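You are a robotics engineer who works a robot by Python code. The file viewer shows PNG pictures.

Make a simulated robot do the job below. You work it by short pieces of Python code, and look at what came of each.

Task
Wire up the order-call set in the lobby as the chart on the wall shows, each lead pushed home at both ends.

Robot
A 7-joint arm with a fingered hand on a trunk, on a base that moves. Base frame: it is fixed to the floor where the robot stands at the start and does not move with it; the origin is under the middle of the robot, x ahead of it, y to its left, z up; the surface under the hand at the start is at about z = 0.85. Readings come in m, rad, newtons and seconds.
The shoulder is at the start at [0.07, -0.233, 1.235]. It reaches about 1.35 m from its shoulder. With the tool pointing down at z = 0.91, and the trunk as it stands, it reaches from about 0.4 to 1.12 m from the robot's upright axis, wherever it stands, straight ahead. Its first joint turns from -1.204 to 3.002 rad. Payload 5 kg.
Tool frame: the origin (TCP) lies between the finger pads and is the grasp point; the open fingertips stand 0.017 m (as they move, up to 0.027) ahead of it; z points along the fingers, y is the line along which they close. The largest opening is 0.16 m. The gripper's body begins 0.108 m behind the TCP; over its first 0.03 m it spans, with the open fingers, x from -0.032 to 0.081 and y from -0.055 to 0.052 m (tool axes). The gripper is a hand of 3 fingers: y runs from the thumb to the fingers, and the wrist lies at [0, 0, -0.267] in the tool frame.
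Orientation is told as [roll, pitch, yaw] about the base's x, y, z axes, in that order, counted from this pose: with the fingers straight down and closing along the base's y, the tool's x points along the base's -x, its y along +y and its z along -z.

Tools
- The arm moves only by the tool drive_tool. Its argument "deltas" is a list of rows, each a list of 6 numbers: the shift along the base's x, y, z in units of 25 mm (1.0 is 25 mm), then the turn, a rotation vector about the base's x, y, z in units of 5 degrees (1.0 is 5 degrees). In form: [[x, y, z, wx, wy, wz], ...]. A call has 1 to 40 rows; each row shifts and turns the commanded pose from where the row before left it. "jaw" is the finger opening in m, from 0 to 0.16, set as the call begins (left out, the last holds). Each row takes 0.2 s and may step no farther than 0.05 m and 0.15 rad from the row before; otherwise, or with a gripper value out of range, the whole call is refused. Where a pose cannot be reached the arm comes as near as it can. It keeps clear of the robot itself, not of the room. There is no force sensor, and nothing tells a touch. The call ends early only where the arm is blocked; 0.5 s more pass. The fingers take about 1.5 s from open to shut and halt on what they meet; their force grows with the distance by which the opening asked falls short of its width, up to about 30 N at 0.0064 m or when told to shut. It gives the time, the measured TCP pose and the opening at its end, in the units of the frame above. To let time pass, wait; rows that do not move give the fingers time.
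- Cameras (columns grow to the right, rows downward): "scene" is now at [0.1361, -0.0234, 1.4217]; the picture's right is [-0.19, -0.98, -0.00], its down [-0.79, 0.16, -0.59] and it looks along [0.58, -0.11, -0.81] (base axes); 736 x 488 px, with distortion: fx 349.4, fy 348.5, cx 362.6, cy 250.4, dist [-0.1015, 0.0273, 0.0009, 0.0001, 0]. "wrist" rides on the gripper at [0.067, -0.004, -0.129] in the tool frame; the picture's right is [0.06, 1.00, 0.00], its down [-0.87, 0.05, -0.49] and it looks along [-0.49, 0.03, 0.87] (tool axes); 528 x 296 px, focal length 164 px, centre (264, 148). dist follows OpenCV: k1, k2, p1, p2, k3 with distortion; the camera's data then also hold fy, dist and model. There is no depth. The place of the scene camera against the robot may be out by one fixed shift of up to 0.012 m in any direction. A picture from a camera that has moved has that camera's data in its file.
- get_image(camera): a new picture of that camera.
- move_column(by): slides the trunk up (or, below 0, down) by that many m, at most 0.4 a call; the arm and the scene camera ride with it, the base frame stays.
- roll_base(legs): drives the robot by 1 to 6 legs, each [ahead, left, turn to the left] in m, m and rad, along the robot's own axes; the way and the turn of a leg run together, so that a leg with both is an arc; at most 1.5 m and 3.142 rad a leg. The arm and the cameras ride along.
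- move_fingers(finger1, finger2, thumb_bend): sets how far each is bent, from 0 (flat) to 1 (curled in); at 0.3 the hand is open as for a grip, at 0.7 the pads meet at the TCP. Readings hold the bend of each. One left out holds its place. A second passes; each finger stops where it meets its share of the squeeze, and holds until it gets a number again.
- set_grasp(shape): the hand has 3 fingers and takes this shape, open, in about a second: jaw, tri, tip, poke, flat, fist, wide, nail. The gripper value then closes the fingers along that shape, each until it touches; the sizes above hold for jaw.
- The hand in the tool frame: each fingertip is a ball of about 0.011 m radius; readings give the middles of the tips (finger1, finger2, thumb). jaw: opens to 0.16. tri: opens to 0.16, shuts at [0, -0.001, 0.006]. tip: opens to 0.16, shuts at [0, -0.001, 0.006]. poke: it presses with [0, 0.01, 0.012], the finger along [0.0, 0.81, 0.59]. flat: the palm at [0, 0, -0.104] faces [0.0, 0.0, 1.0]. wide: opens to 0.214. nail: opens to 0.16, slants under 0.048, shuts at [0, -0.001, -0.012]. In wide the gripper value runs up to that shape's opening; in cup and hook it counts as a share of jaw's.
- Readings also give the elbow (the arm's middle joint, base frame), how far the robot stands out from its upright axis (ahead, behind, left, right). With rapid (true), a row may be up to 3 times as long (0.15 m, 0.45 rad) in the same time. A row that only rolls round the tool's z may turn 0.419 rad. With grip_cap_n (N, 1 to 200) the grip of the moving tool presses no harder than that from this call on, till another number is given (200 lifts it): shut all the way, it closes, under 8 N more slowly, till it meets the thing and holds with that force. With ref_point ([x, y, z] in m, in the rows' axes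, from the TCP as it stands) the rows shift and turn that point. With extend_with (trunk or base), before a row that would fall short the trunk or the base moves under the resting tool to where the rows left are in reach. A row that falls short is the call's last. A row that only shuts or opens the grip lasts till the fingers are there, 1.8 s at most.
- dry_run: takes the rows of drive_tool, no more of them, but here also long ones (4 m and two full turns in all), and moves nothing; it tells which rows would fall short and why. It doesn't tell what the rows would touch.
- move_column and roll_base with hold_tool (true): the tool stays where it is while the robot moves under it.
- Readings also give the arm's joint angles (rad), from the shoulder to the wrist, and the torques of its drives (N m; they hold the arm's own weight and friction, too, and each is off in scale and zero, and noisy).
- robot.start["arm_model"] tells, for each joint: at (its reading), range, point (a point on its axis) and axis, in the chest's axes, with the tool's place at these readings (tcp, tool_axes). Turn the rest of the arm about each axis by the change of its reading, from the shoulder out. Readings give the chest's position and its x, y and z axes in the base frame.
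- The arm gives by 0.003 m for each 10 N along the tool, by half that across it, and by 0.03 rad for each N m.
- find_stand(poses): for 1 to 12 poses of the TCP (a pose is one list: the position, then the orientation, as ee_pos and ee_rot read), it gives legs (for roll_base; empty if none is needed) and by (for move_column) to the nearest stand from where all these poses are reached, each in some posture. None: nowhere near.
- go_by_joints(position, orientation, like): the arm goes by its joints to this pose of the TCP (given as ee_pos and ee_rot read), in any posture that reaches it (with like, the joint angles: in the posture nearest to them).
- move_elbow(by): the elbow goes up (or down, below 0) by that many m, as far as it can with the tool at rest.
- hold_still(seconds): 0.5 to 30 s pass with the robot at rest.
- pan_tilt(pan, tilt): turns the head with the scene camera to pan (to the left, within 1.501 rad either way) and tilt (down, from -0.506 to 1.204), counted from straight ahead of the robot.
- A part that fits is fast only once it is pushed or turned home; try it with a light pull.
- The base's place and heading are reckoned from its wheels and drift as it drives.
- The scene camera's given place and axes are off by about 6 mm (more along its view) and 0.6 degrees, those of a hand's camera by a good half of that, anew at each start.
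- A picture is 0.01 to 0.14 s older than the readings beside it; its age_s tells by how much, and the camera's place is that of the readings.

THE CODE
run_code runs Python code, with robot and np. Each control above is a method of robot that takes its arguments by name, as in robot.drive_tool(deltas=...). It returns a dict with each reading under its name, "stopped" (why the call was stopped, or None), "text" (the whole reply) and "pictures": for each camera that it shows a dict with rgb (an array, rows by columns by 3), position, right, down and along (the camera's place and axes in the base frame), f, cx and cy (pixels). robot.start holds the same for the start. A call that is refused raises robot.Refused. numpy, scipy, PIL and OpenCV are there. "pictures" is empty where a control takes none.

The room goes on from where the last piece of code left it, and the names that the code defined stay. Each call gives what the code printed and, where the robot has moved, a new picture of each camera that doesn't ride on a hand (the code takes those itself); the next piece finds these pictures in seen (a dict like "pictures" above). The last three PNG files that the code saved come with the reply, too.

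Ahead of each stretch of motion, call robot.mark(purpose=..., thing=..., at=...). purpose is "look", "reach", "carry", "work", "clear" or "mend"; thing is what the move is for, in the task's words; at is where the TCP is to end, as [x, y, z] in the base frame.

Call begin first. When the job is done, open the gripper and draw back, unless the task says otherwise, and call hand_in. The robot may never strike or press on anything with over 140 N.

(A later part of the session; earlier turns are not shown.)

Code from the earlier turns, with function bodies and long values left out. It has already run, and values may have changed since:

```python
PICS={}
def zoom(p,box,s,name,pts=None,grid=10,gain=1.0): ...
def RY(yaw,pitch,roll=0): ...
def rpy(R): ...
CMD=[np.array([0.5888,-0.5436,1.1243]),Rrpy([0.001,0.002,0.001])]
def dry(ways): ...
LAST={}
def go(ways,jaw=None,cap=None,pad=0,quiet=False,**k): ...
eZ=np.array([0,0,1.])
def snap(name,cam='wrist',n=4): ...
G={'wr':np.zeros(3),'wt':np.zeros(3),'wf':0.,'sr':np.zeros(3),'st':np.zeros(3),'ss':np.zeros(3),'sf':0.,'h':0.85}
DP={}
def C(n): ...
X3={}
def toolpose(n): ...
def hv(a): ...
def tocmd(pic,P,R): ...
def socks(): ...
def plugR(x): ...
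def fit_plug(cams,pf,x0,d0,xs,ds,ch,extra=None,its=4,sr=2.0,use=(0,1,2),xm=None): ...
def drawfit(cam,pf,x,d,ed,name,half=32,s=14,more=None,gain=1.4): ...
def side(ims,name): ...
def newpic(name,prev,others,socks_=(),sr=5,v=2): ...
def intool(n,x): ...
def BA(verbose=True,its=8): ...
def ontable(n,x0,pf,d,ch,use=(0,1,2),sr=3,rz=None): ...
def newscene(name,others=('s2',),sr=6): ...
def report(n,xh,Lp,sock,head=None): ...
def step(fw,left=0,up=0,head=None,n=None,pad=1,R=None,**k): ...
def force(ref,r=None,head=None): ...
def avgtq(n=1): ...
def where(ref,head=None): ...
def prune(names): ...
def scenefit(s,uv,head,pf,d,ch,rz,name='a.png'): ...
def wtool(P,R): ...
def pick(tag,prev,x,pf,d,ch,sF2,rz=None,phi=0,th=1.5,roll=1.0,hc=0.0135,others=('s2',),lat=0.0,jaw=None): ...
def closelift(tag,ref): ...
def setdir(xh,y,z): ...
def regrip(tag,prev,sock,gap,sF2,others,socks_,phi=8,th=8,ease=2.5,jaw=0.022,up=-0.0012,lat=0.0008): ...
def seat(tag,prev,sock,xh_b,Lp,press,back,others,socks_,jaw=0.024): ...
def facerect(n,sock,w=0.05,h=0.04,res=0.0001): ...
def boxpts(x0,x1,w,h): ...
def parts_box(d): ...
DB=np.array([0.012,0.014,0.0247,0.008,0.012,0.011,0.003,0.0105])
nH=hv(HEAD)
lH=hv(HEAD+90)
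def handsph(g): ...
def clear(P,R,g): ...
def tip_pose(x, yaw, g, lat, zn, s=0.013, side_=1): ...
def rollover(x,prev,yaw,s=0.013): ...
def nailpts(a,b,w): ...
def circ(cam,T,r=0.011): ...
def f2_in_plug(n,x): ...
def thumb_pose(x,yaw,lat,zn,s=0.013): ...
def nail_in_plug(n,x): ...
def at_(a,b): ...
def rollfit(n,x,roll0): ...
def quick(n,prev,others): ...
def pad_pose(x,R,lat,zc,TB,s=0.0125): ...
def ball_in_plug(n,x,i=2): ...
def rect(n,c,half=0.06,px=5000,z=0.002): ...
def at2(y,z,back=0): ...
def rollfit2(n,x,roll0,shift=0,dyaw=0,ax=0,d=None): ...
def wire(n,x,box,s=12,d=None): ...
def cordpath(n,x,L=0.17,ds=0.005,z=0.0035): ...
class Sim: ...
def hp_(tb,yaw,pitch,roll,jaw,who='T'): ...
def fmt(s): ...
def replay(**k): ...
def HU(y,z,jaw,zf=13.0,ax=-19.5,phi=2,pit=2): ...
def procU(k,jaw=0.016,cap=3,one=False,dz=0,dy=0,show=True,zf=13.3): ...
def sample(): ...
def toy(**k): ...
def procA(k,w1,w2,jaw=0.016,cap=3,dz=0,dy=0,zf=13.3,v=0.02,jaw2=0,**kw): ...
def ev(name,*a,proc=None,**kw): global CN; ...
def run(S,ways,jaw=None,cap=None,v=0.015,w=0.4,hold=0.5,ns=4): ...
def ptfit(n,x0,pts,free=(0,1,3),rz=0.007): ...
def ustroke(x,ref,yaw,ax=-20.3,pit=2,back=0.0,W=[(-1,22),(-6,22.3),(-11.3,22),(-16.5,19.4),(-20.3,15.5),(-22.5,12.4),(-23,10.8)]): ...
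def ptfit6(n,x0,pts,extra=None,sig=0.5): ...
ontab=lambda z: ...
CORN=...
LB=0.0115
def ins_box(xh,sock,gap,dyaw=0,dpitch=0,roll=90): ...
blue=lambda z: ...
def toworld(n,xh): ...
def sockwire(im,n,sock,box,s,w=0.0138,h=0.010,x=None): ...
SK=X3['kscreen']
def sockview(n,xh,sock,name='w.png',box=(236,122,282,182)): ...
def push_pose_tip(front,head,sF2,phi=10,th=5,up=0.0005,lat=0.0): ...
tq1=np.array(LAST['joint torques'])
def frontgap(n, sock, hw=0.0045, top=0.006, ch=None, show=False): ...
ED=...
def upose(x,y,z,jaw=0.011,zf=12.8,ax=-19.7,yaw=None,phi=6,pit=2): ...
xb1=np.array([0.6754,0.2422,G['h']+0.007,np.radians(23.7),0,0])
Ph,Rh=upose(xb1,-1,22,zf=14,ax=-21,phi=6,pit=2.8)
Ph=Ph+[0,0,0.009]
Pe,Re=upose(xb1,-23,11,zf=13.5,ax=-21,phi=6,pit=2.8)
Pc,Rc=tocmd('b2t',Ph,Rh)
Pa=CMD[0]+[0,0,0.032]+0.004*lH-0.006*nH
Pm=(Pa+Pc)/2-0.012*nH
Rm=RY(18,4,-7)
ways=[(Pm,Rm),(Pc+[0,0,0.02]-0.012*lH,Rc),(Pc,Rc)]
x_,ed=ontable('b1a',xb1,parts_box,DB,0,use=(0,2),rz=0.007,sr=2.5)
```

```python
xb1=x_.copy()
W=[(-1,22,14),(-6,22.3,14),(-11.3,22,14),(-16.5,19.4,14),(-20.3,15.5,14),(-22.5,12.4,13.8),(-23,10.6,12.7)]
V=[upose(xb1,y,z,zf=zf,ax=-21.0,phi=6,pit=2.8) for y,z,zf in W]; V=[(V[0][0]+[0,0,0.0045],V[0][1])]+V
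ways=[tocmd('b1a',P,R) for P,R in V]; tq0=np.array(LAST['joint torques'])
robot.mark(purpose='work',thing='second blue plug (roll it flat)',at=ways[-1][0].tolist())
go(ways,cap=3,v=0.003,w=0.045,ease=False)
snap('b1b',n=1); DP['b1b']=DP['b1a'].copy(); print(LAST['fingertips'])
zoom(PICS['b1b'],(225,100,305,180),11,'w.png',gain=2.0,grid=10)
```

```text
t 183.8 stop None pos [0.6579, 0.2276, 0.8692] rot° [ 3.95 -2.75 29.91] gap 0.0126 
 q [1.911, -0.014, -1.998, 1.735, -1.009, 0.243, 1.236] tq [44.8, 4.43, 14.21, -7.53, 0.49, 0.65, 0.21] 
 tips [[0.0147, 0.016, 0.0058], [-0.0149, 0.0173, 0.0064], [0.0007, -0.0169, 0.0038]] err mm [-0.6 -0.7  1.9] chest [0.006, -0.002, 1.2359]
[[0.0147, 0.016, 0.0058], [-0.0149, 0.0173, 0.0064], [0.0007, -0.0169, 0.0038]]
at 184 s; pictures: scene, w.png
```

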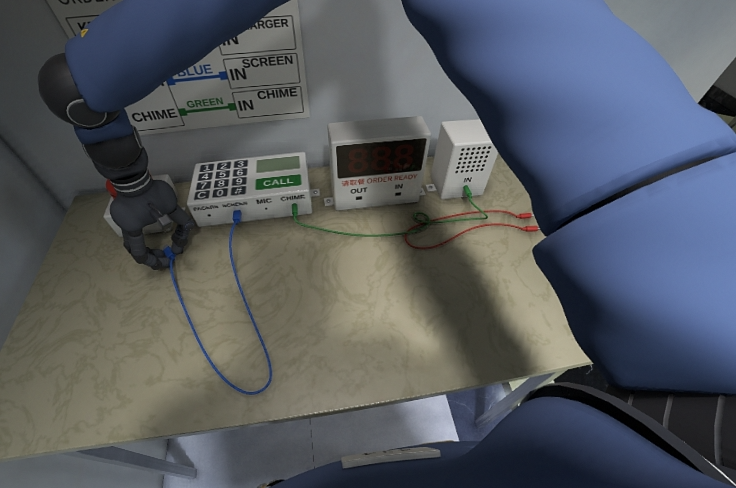

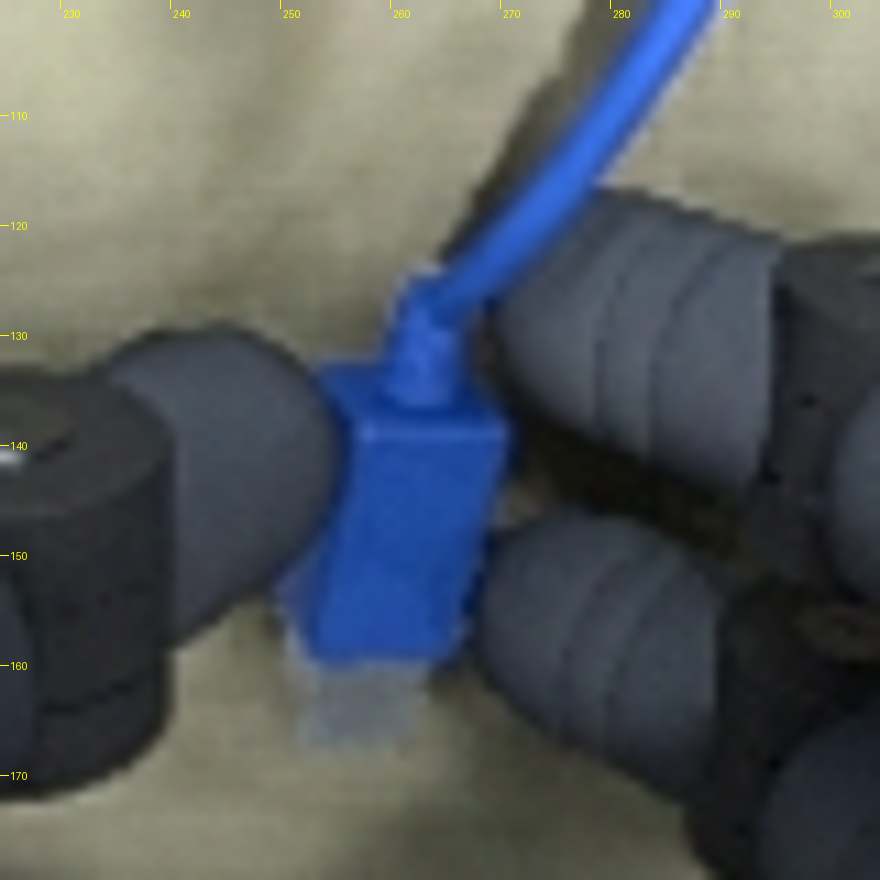

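```python
newpic('b1b','b1a',['b2a','b2l'],v=0); force(tq0)
x0=xb1.copy(); x0[5]=np.radians(72); x0[:3]+=-0.010*hv(113)
xt=ptfit6('b1b',x0,list(zip(CORN,[(256.8,138.3),(270.8,138.5),(252.6,159.9),(266.3,159.8),(253.4,132.6),(251.8,167.3),(262.3,167.2)])),ontab)
print(np.degrees(xt[3:]).round(1))
for i in range(3): ball_in_plug('b1b',xt,i)
wire('b1b',xt,(232,110,292,175),14).save('w.png')
```

```text
b1b b1a 73 med shift [-0.   0.4] | b1b b2a 54 med shift [-0.1  0.4] | b1b b2l 42 med shift [-0.2  0.4] | 
tool vis [0.6587 0.2258 0.869 ] [ 4.06 -2.64 29.87] tips clear mm [3.7 4.5 4. ]
hand pushes: forward -2.5 left 3.0 up -1.7 N
res [-0.1  0.3 -0.2  0.3  0.3 -0.1 -0.5 -0.4  0.3 -0.  -0.   0.   0.2 -0.4  0.1  0.1]
[23.6  0.1 77.1]
ball 0 (axial, lateral, height): [-38.2  14.7  14.7]
ball 1 (axial, lateral, height): [-8.9 19.2 15.5]
ball 2 (axial, lateral, height): [-20.7 -16.6  15. ]
at 184 s; pictures: w.png
```

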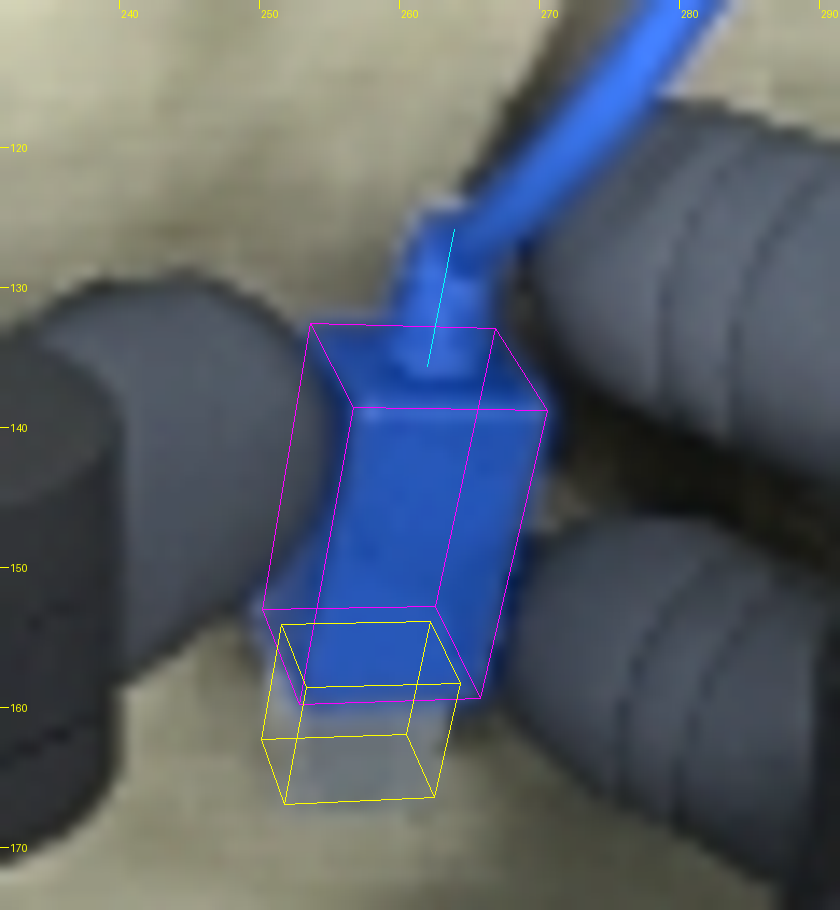

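```python
robot.mark(purpose='reach',thing='second blue plug',at=(CMD[0]-[0,0,0.003]).tolist())
go([(CMD[0]-[0,0,0.0033],CMD[1])],nmin=2,quiet=True)
go([(CMD[0],CMD[1])],jaw=0.0,cap=6,nmin=4)
newpic('b1c','b1b',['b2a','b2l'],v=0); force(tq0)
zoom(PICS['b1c'],(232,110,292,175),14,'w.png',gain=2.0,grid=5)
```

```text
t 186.1 stop None pos [0.6585, 0.227, 0.8688] rot° [ 3.9  -2.58 29.85] gap 0.0096 
 q [1.909, -0.016, -2.0, 1.73, -1.011, 0.244, 1.234] tq [40.22, 4.86, 11.26, -6.99, 0.39, 0.14, 0.14] 
 tips [[0.0155, 0.0103, 0.0068], [-0.0144, 0.0157, 0.0061], [0.0007, -0.0169, 0.0038]] err mm [ 0.  -1.3  4.8] chest [0.0049, -0.0012, 1.2353]
b1c b1b 109 med shift [ 0.7 -0.8] | b1c b2a 55 med shift [ 0.8 -0.7] | b1c b2l 43 med shift [ 1.  -0.7] | 
tool vis [0.6589 0.2257 0.8682] [ 4.01 -2.51 29.81] tips clear mm [1.5 3.9 3.2]
hand pushes: forward -0.8 left 3.9 up -9.5 N
at 186 s; pictures: scene, w.png
```

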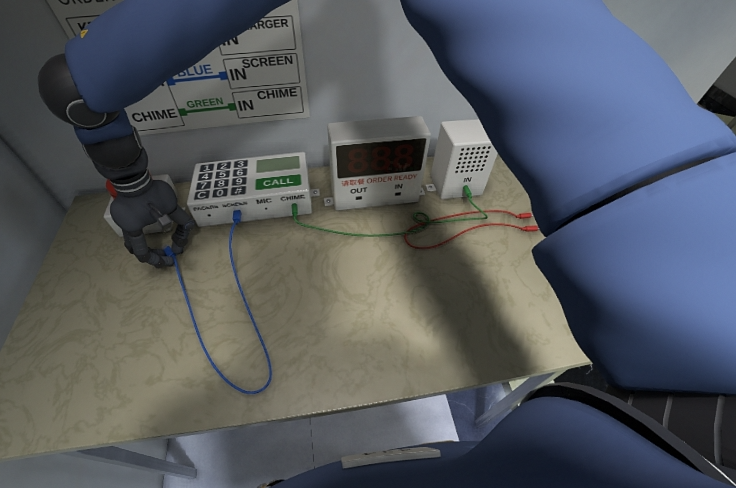

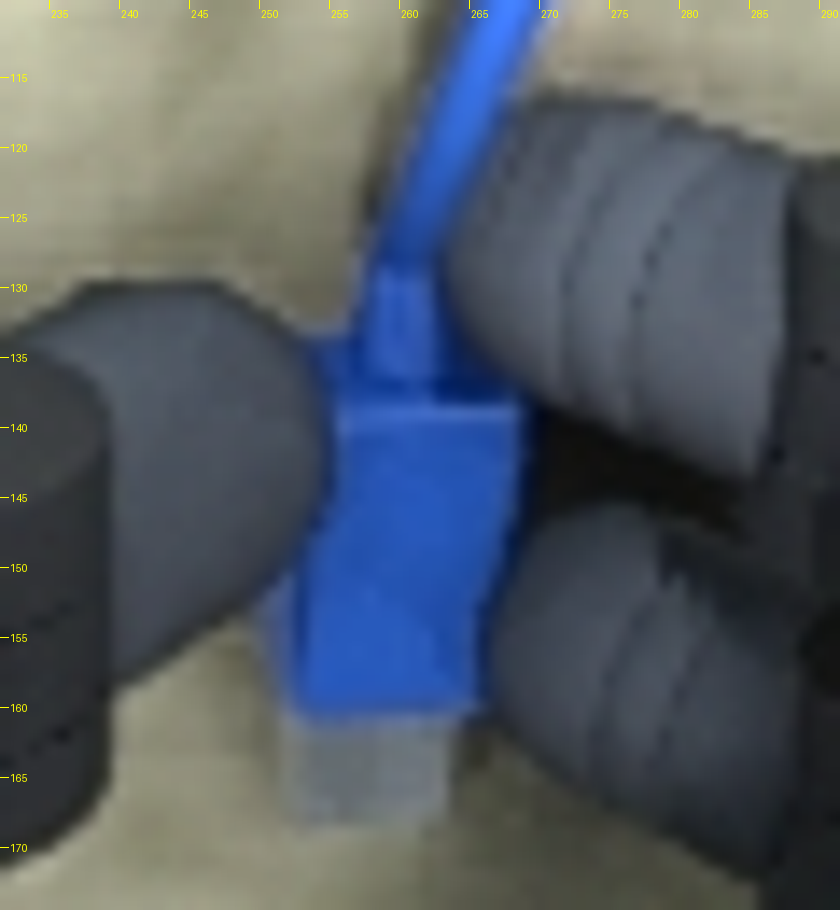

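```python
xt=ptfit6('b1c',xt,list(zip(CORN,[(254.8,139.3),(269.0,138.7),(252.5,160.6),(266.0,160.2),(252.3,133.3),(252.6,168.5),(263.6,168.0)])),ontab)
print(np.degrees(xt[3:]).round(1))
for i in range(3): ball_in_plug('b1c',xt,i)
xh=intool('b1c',xt); print('in hand',xh[:3],np.degrees(xh[3:]))
SS=X3['screen']; P,R=ins_box(xh,SS,-0.007,dpitch=1.0); print(SS,SS@nH,SS[2]-G['h'],np.degrees(rpy(R)),clear(P+R@np.array([0,0,0.018]),R,0.01))
for q in[(-0.032,0,-0.11),(-0.032,-0.025,-0.11),(-0.035,0.03,-0.11),(-0.026,0.015,0.006)]: print(q,round((0.6986-(P+R@np.array(q))@nH)*1e3,1))
robot.mark(purpose='carry',thing='second blue plug to screen IN',at=ins_box(xh,SS,0.012)[0].tolist())
go([(CMD[0]+[0,0,0.012],CMD[1])],v=0.004,ease=False,quiet=True)
def iou(ref,box=(245,125,275,170)):
    a=snap('tmp',n=1)['rgb'][box[1]:box[3],box[0]:box[2]].astype(float); b=PICS[ref]['rgb'][box[1]:box[3],box[0]:box[2]].astype(float)
    v=(blue(a)&blue(b)).sum()/(blue(a)|blue(b)).sum(); print('iou',round(v,3),LAST['fingertips']); return v
if iou('b1c')>0.85:
    go([(CMD[0]+[0,0,0.006],CMD[1])],jaw=0.0,cap=12,nmin=3,ease=False,quiet=True); iou('b1c')
del PICS['tmp']
newpic('b1d','b1c',['b2a','b2l'],v=0)
side([wire('b1c',xt,(232,110,292,175),13),zoom(PICS['b1d'],(232,110,292,175),13,None,gain=2.0,grid=5)],'w.png')
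```

```text
res [-0.2  0.1 -0.   0.4  0.2  0.1  0.  -0.2  0.1  0.2 -0.1 -0.3 -0.1 -0.5  0.1  0.1]
[27.7  0.1 80.4]
ball 0 (axial, lateral, height): [-38.1  11.4  12.5]
ball 1 (axial, lateral, height): [-8.5 17.9 14.9]
ball 2 (axial, lateral, height): [-22.4 -15.3  14.2]
in hand [-0.0219 -0.003   0.0129] [-177.7598    2.2766 -103.6898]
[ 0.6676 -0.2811  0.8851] 0.6991981218480612 0.03610677450586741 [13.5773 -3.7403 -6.0585] (np.float64(-1.6), 'screen', [-18.0, 0.0, -120.0])
(-0.032, 0, -0.11) 0.9
(-0.032, -0.025, -0.11) -0.1
(-0.035, 0.03, -0.11) -0.8
(-0.026, 0.015, 0.006) 1.0
iou 0.91 [[0.0155, 0.0103, 0.0068], [-0.0144, 0.0157, 0.0061], [0.0001, -0.0182, 0.005]]
iou 0.883 [[0.015, 0.0092, 0.006], [-0.0144, 0.0157, 0.0061], [-0.0002, -0.0164, 0.0045]]
b1d b1c 106 med shift [-1.5  0.2] | b1d b2a 55 med shift [-1.6  0.1] | b1d b2l 44 med shift [-1.9  0. ] | 
tool vis [0.6582 0.2264 0.8804] [ 4.16 -2.63 29.88] tips clear mm [14.4 16.2 14.8]
at 189 s; pictures: scene, w.png
```

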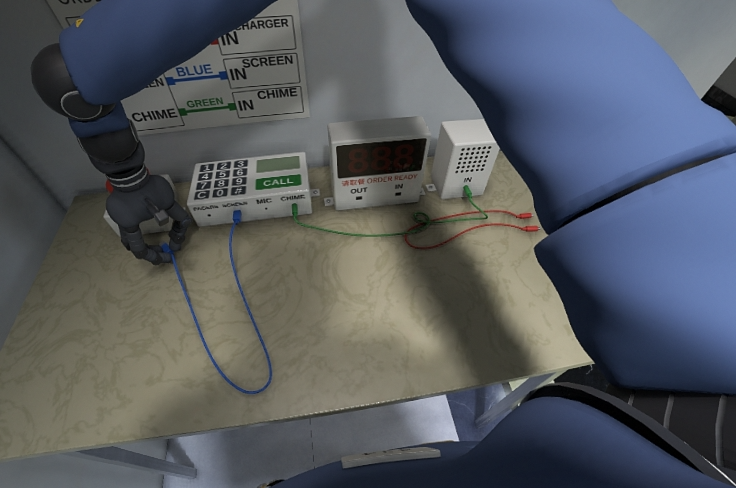

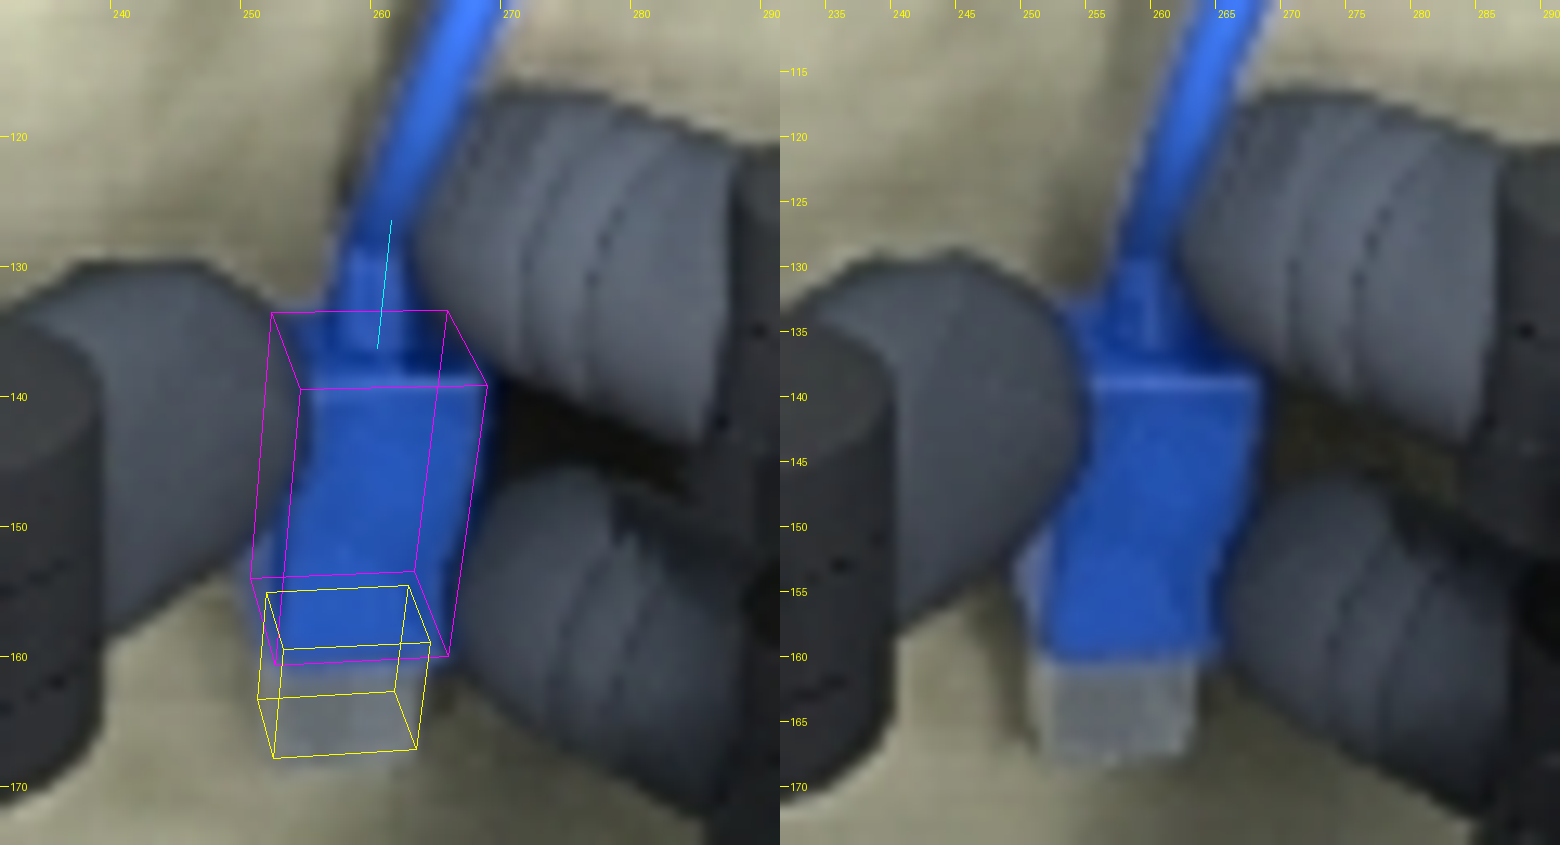

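```python
xh[1]-=0.0006
P,R=ins_box(xh,SS,0.016,dpitch=0.8); Pc,Rc=P+[0.0003,0.0008,0.0008],R
def nl(n,L,z): return n*nH+L*lH+z*eZ
L0=CMD[0]@lH; Le=Pc@lH; print(CMD[0]@nH,L0,Pc@nH,Le)
ways=[(nl(0.615,L0-0.02,0.93),RY(26,3,5)),(nl(0.608,L0-0.09,0.968),RY(18,3,7)),(nl(0.605,0.10,0.978),RY(8,3,9)),(nl(0.61,-0.04,0.968),RY(-1,3.3,12)),(nl(0.625,Le+0.04,0.935),Rc),(Pc-0.008*nH+[0,0,0.01]+0.004*lH,Rc),(Pc,Rc)]
print(dry(ways)['text'][:300])
```

```text
0.6219440438987444 0.3144521612235015 0.6491852034529411 -0.18851840329035432
every row is in reach
fingertips at the last pose, as now bent (base frame): [[0.603, -0.262, 0.893], [0.634, -0.259, 0.897], [0.616, -0.289, 0.889]]
every row is in reach
fingertips at the last pose, as now bent (base frame): [[0.603, -0.262, 0.893], [0.634, -0.259, 0.897], [0.616, -0.289, 0.889]]
at 189 s; pictures: scene
```

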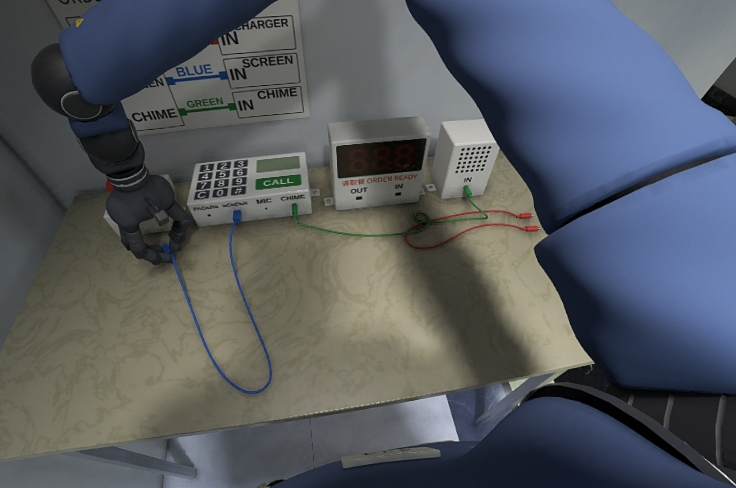

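```python
ways=ways[:-2]+[(Pc-0.006*nH+[0,0,0.008],Rc)]
go(ways,v=0.028,w=0.08,smooth=2,pad=1)
newpic('n1a','k2a',['c1a','c1b','k1a','g1b','s2'],['screen'],v=0); SS=X3['screen']; report('n1a',xh,LB,SS)
iou('b1d'); del PICS['tmp']
zoom(PICS['n1a'],(0,0,528,296),3,'w2.png',gain=1.3,grid=0)
sockview('n1a',xh,SS,box=(232,128,282,190))
```

```text
t 194.7 stop None pos [0.6106, -0.2734, 0.9051] rot° [13.64 -3.44 -6.07] gap 0.0072 
 q [2.039, 1.042, -2.108, 2.244, -1.087, 0.112, 1.276] tq [32.15, -14.08, 15.89, -5.04, 0.95, 0.48, 0.22] 
 tips [[0.015, 0.0092, 0.006], [-0.0144, 0.0157, 0.0061], [-0.0002, -0.0164, 0.0045]] err mm [-1.5 -0.4 -0.6] chest [0.0033, -0.0063, 1.2334]
n1a k2a 22 med shift [-2.4  0.5] | n1a c1a 20 med shift [-1.   0.4] | n1a c1b 4 med shift [-0.6  0.5] | n1a k1a 37 med shift [-2.7  0.8] | n1a g1b 23 med shift [-2.7  0.3] | n1a s2 83 med shift [-2.3  0.6] | 
tool vis [ 0.6121 -0.2741  0.9057] [13.78 -3.34 -6.04] tips clear mm [41.2 44.3 37.4]
tip rel socket: in -21.71 left -0.24 up 8.60 mm; yaw 0.0 pitch 0.6
iou 0.909 [[0.015, 0.0092, 0.006], [-0.0144, 0.0157, 0.0061], [-0.0002, -0.0164, 0.0045]]
at 195 s; pictures: scene, w2.png, w.png
```

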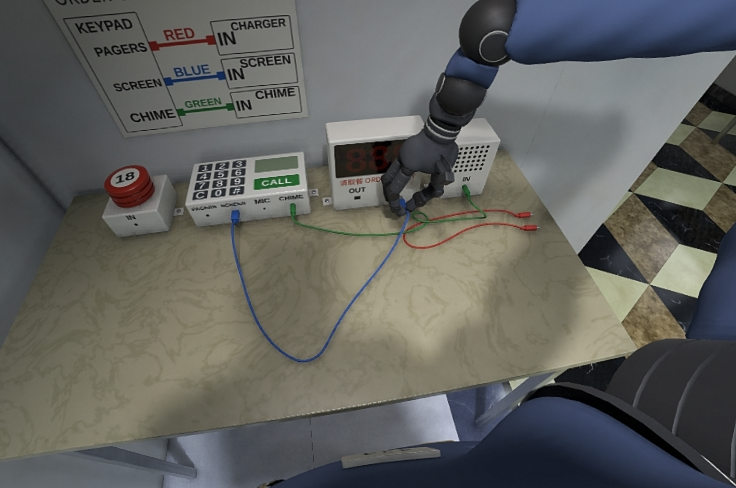

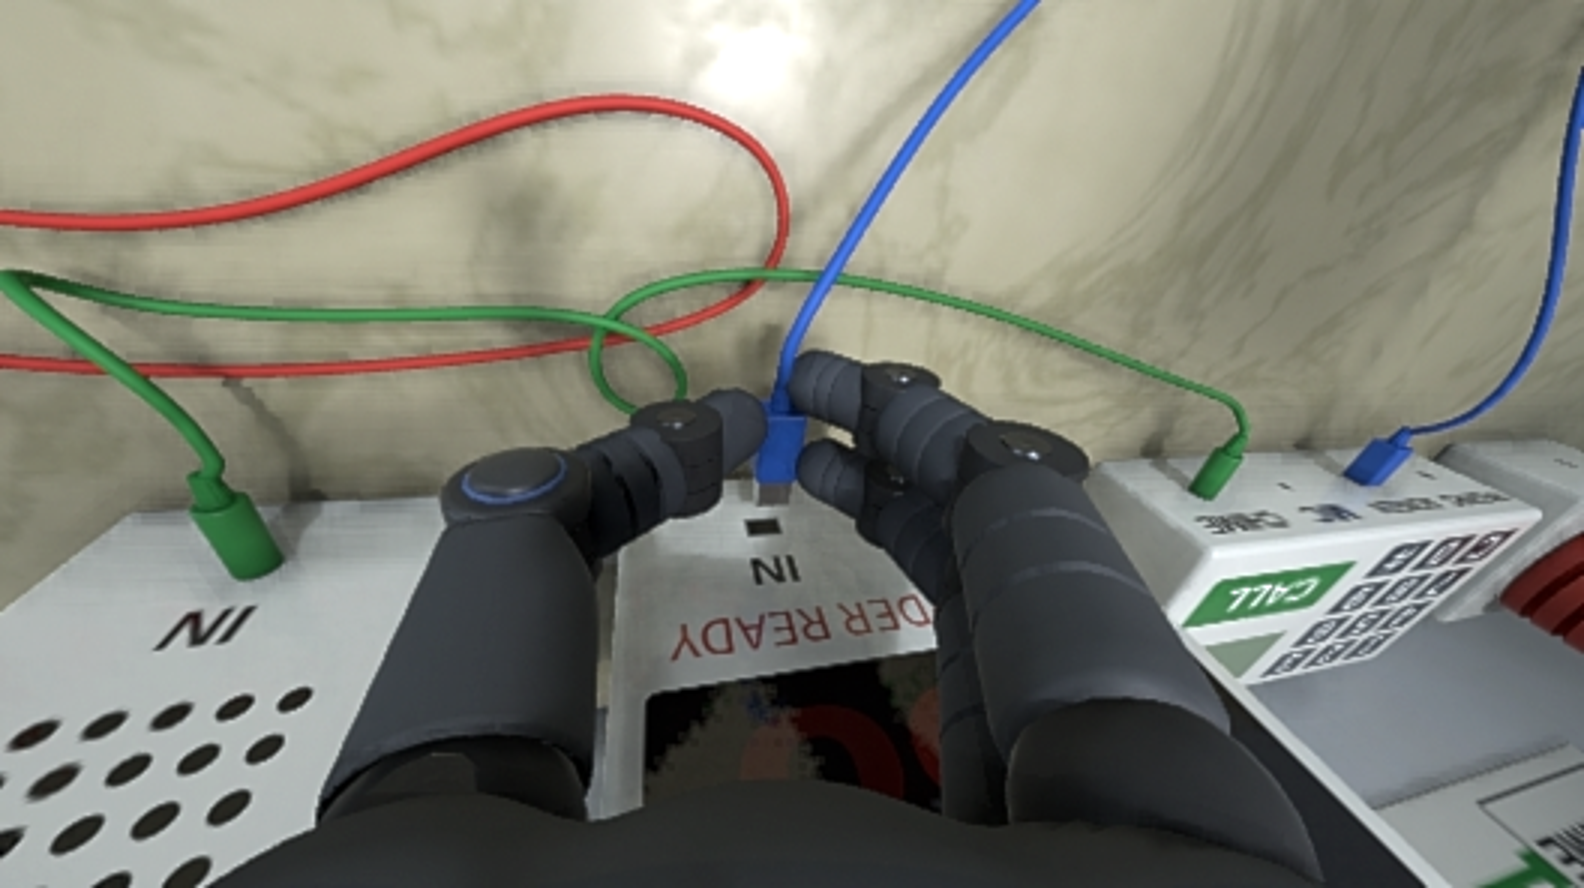

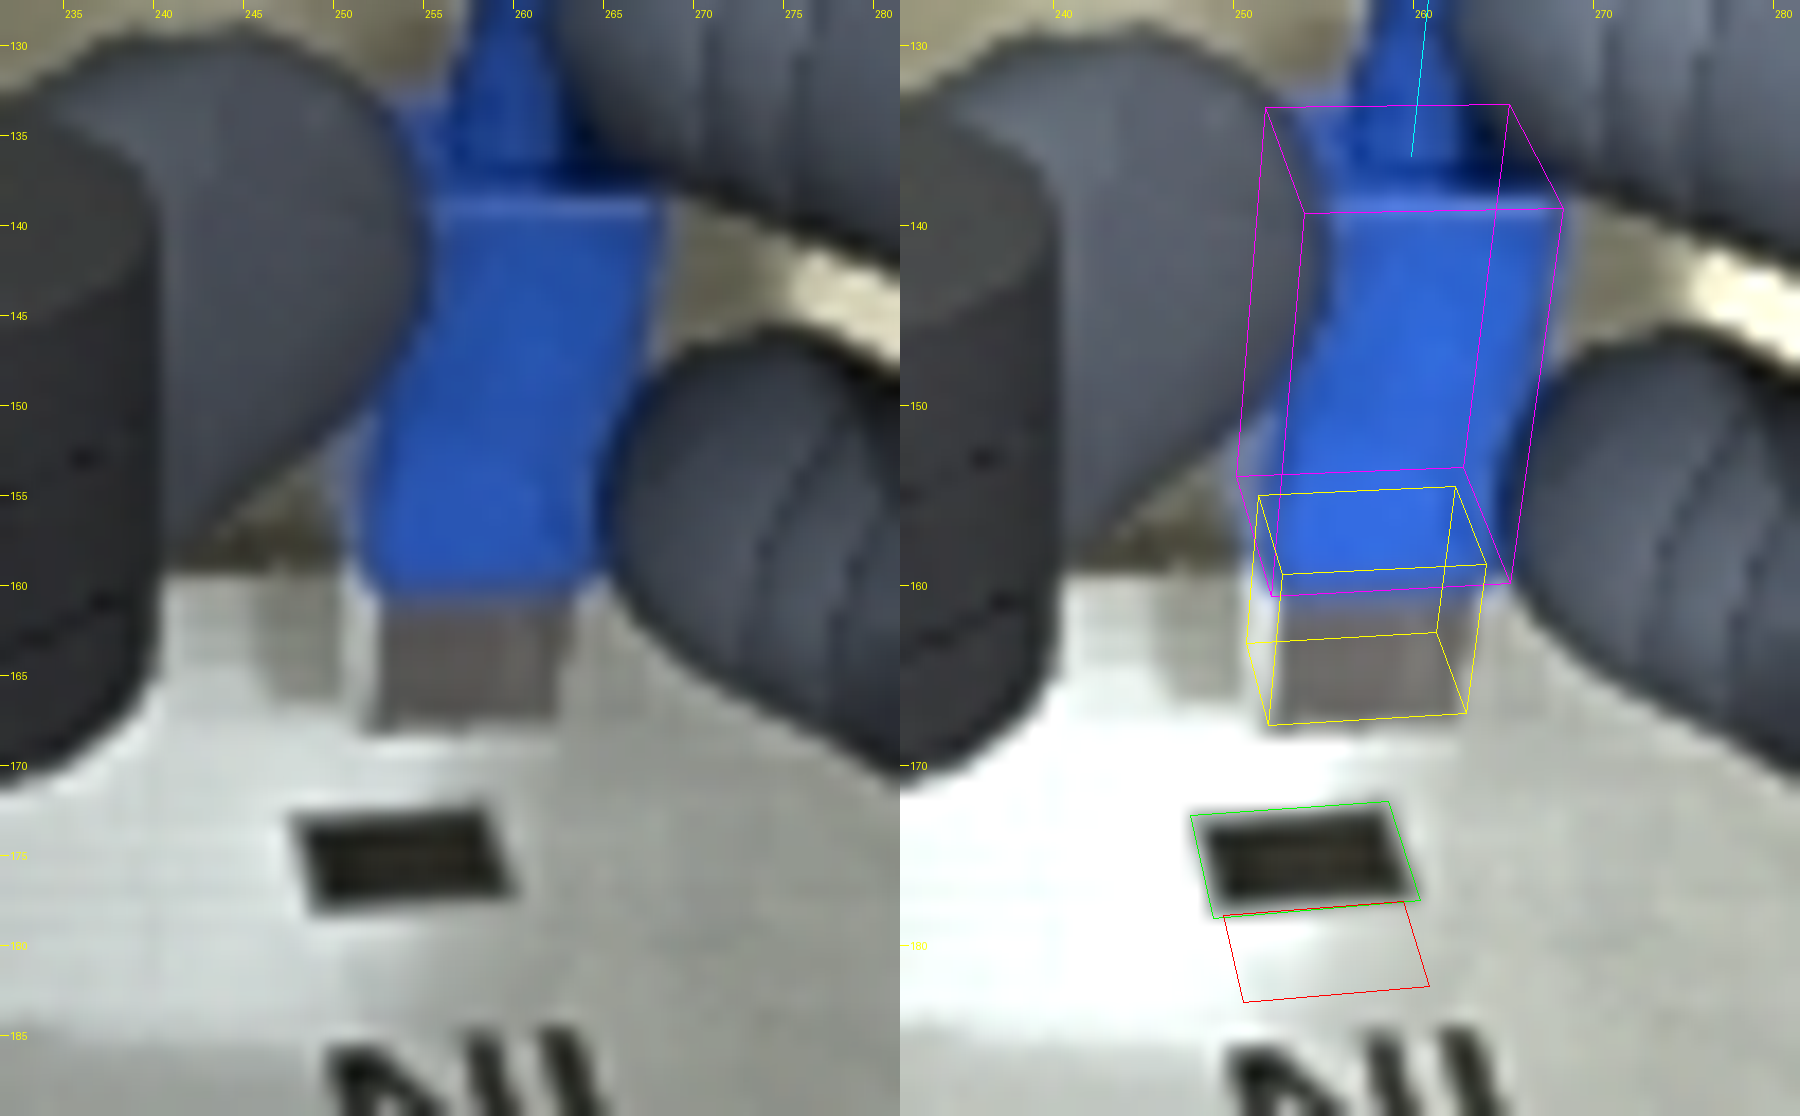

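```python
xh[1]-=0.0002
robot.mark(purpose='work',thing='blue plug into screen IN',at=(CMD[0]+0.028*nH-[0,0,0.009]).tolist())
c0=CMD[0].copy()
go([(c0+0.008*nH-[0,0,0.0088]+0.0004*lH,CMD[1]),(c0+0.0183*nH-[0,0,0.0096]+0.0004*lH,CMD[1])],v=0.005,pad=1); tq1=np.array(LAST['joint torques'])
newpic('n1b','n1a',['c1a','k1a','g1b','s2'],['screen'],v=0); SS=X3['screen']; report('n1b',xh,LB,SS)
sockview('n1b',xh,SS)
```

```text
t 196.4 stop None pos [0.63, -0.2756, 0.8963] rot° [13.64 -3.44 -5.96] gap 0.0072 
 q [2.018, 1.025, -2.121, 2.199, -1.066, 0.106, 1.244] tq [33.84, -13.54, 15.93, -4.9, 0.89, 0.45, 0.22] 
 tips [[0.015, 0.0092, 0.006], [-0.0144, 0.0157, 0.0061], [-0.0002, -0.0164, 0.0045]] err mm [-0.3 -0.5  0.2] chest [0.0032, -0.0064, 1.2361]
n1b n1a 91 med shift [0.6 0.2] | n1b c1a 18 med shift [0.4 0.5] | n1b k1a 29 med shift [1. 0.] | n1b g1b 20 med shift [0.7 0.4] | n1b s2 76 med shift [0.6 0.2] | 
tool vis [ 0.6298 -0.2762  0.8956] [13.74 -3.39 -6.05] tips clear mm [31.1 34.3 27.4]
tip rel socket: in -3.93 left -0.23 up -1.54 mm; yaw 0.0 pitch 0.6
at 196 s; pictures: scene, w.png
```

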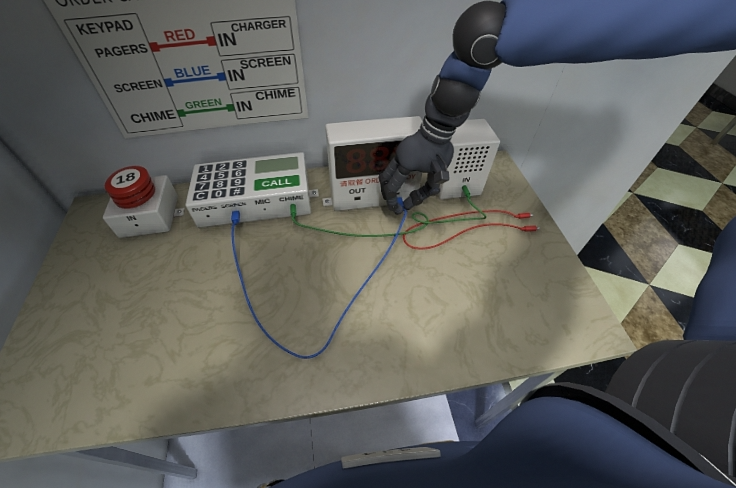

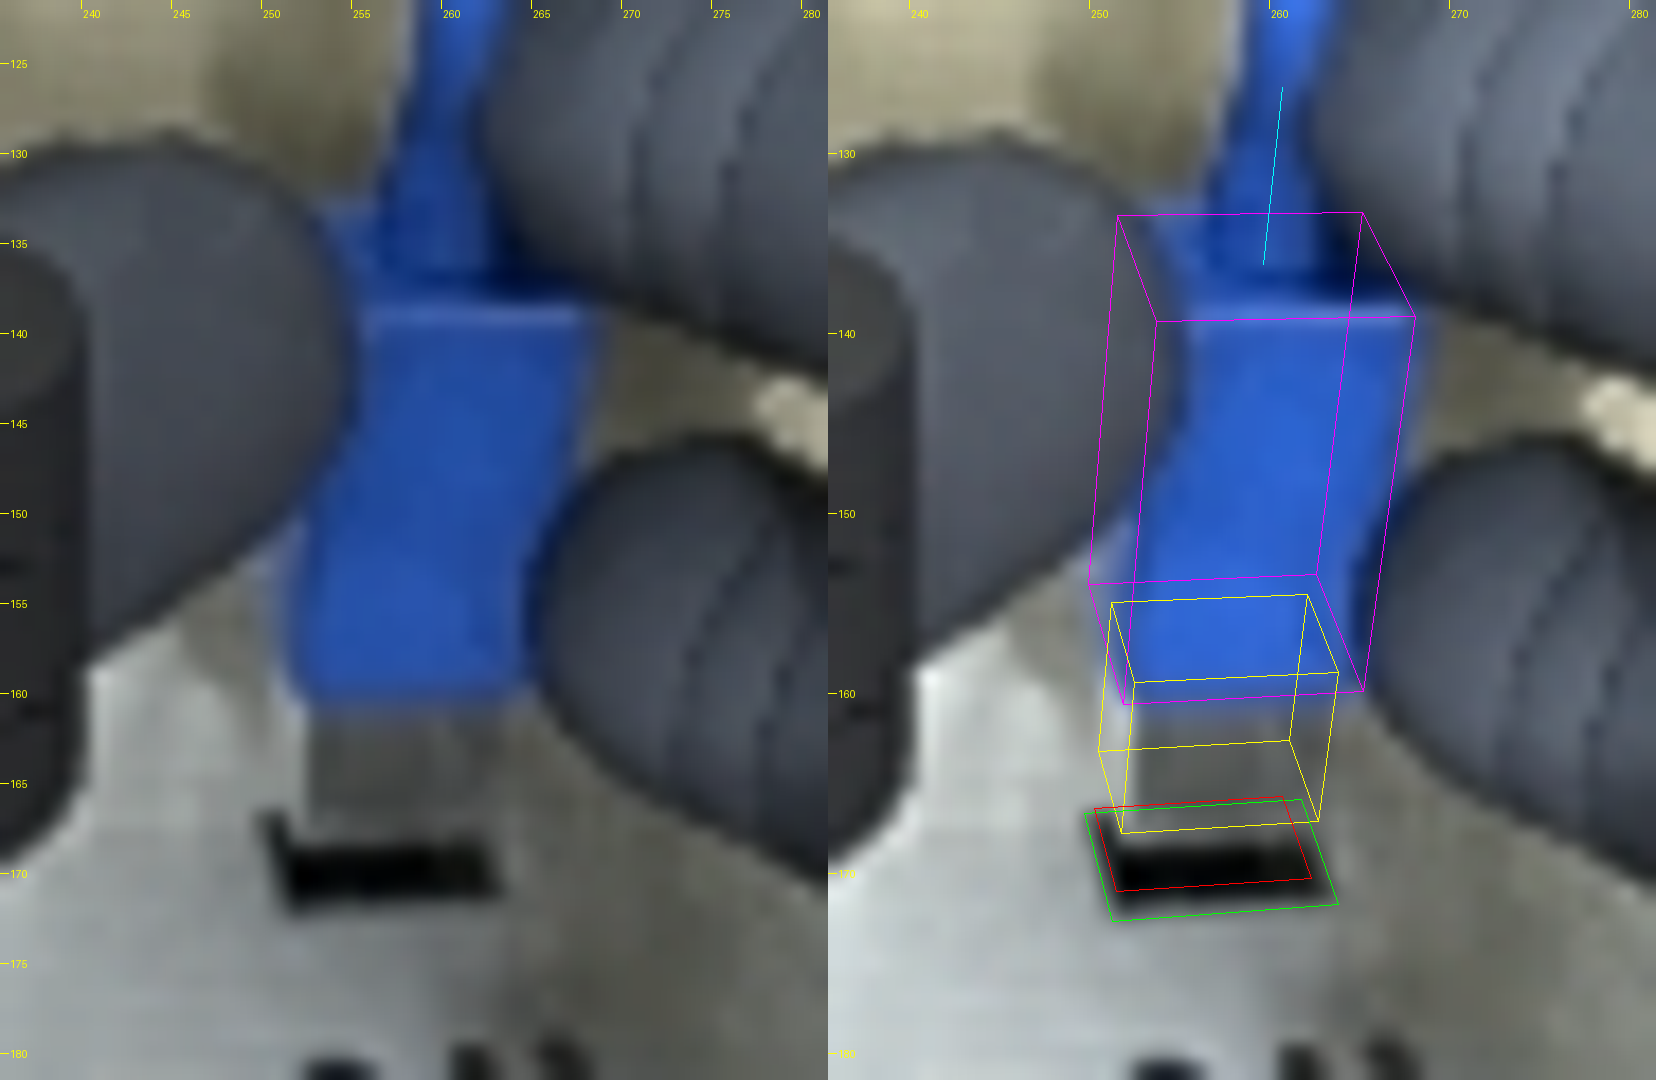

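```python
step(7.2,0.2,1.45,n=4); force(tq1)
newpic('n1c','n1b',['n1a','k1a'],v=0); report('n1c',xh,LB,SS); print('gap',frontgap('n1c',SS))
sockview('n1c',xh,SS)
```

```text
t 197.5 stop None pos [0.6371, -0.2768, 0.8971] rot° [13.64 -3.44 -5.96] gap 0.0072 
 q [2.016, 1.019, -2.117, 2.185, -1.068, 0.113, 1.237] tq [33.61, -12.42, 15.86, -6.3, 1.25, -0.32, 0.1] 
 tips [[0.015, 0.0092, 0.006], [-0.0159, 0.0142, 0.0056], [-0.0002, -0.0164, 0.0045]] err mm [-0.4 -1.  -0.4] chest [0.0027, -0.0063, 1.2361]
hand pushes: forward 3.1 left 0.5 up -2.1 N
n1c n1b 89 med shift [1.5 0.2] | n1c n1a 78 med shift [1.5 0.1] | n1c k1a 26 med shift [2.2 0.2] | 
tool vis [ 0.6359 -0.2769  0.8967] [13.77 -3.33 -6.07] tips clear mm [32.2 35.6 28.5]
tip rel socket: in 2.24 left -0.10 up -0.52 mm; yaw 0.0 pitch 0.6
gap 10.29930742684021
at 198 s; pictures: scene, w.png
```

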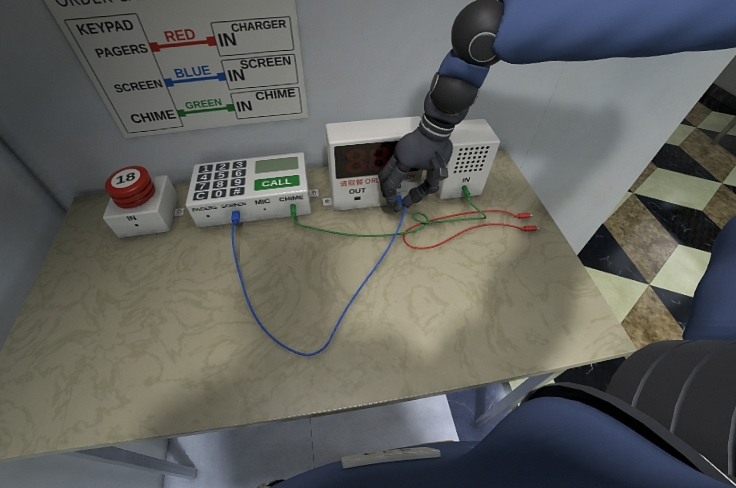

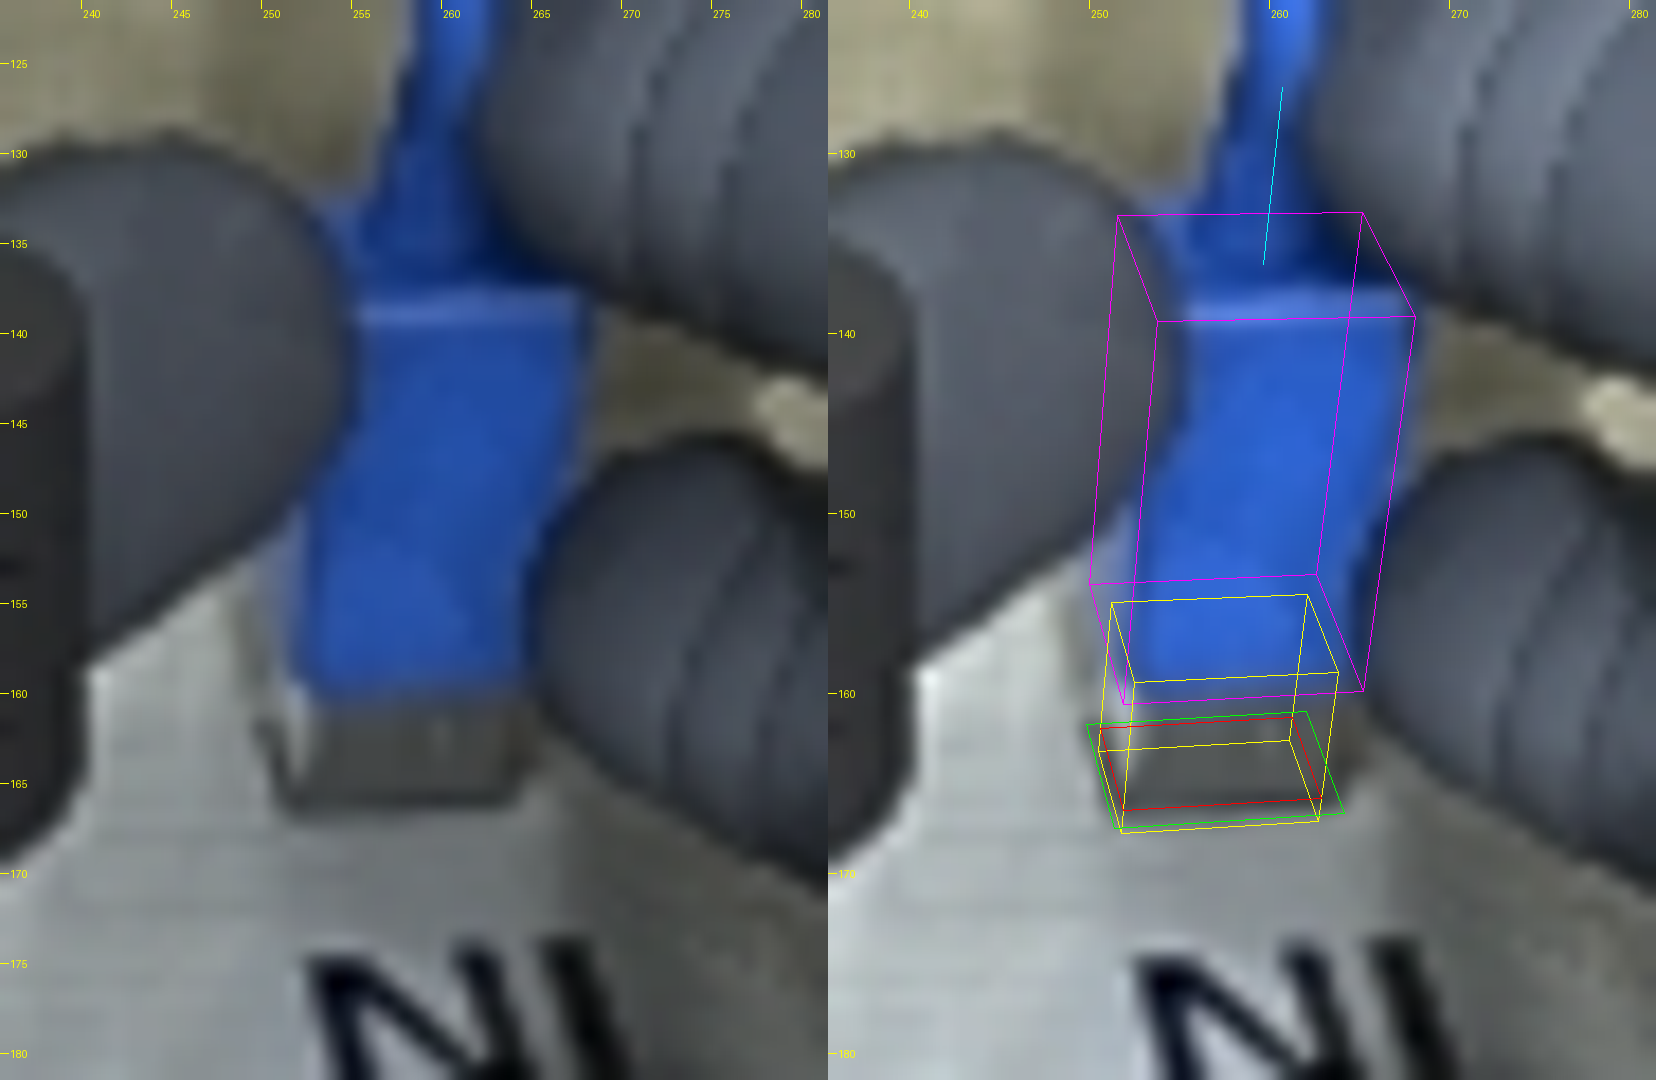

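```python
step(4.8,0,0.3,n=3); force(tq1); where(tq1)
newpic('n1d','n1c',['n1a','k1a'],v=0); report('n1d',xh,LB,SS); print('gap',frontgap('n1d',SS))
def handgap(n):
    pv,Rv=toolpose(n); print('to face mm:',[round(float((SS-(pv+Rv@np.array(q)))@nH*1e3),1) for q in[(-0.032,0,-0.11),(-0.032,-0.025,-0.11),(-0.035,0.03,-0.11),(-0.026,0.015,0.006)]])
handgap('n1d')
sockview('n1d',xh,SS)
```

```text
t 201.7 stop None pos [0.6394, -0.2771, 0.8988] rot° [13.58 -3.32 -5.96] gap 0.0072 
 q [2.014, 1.018, -2.114, 2.175, -1.07, 0.12, 1.232] tq [35.51, -13.08, 17.24, -9.12, 1.5, -0.99, 0.08] 
 tips [[0.015, 0.0092, 0.006], [-0.0159, 0.0142, 0.0056], [-0.0002, -0.0164, 0.0045]] err mm [-2.8 -0.6  1. ] chest [0.0034, -0.0068, 1.2359]
hand pushes: forward 6.0 left -0.1 up -0.2 N
[-0.03, 0, 0] [ 6.2  0.  -0.4] [2.4] | forward only [6.] [2.5]
[-0.03, 0.045, -0.02] [6.  0.3 0. ] [8.5] | forward only [6.] [8.6]
[-0.03, 0.07, -0.05] [6.  0.3 0.4] [15.8] | forward only [6.] [16.2]
[-0.03, 0, -0.06] [ 7.6  0.  -0.6] [1.3] | forward only [7.4] [1.4]
[-0.032, 0, -0.115] [ 9.4  0.  -0.5] [1.9] | forward only [9.1] [2.]
[-0.032, 0.03, -0.115] [ 8.6  0.5 -0.2] [8.6] | forward only [8.5] [8.7]
n1d n1c 88 med shift [-1.8 -1.5] | n1d n1a 77 med shift [-1.8 -1.7] | n1d k1a 24 med shift [-2.4 -1.7] | 
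tool vis [ 0.6398 -0.2778  0.8978] [13.78 -3.24 -6.09] tips clear mm [33.4 36.7 29.6]
tip rel socket: in 6.26 left -0.51 up 0.55 mm; yaw -0.0 pitch 0.5
gap 6.346339113213848
to face mm: [1.2, 0.2, -0.5, 2.3]
at 202 s; pictures: scene, w.png
```

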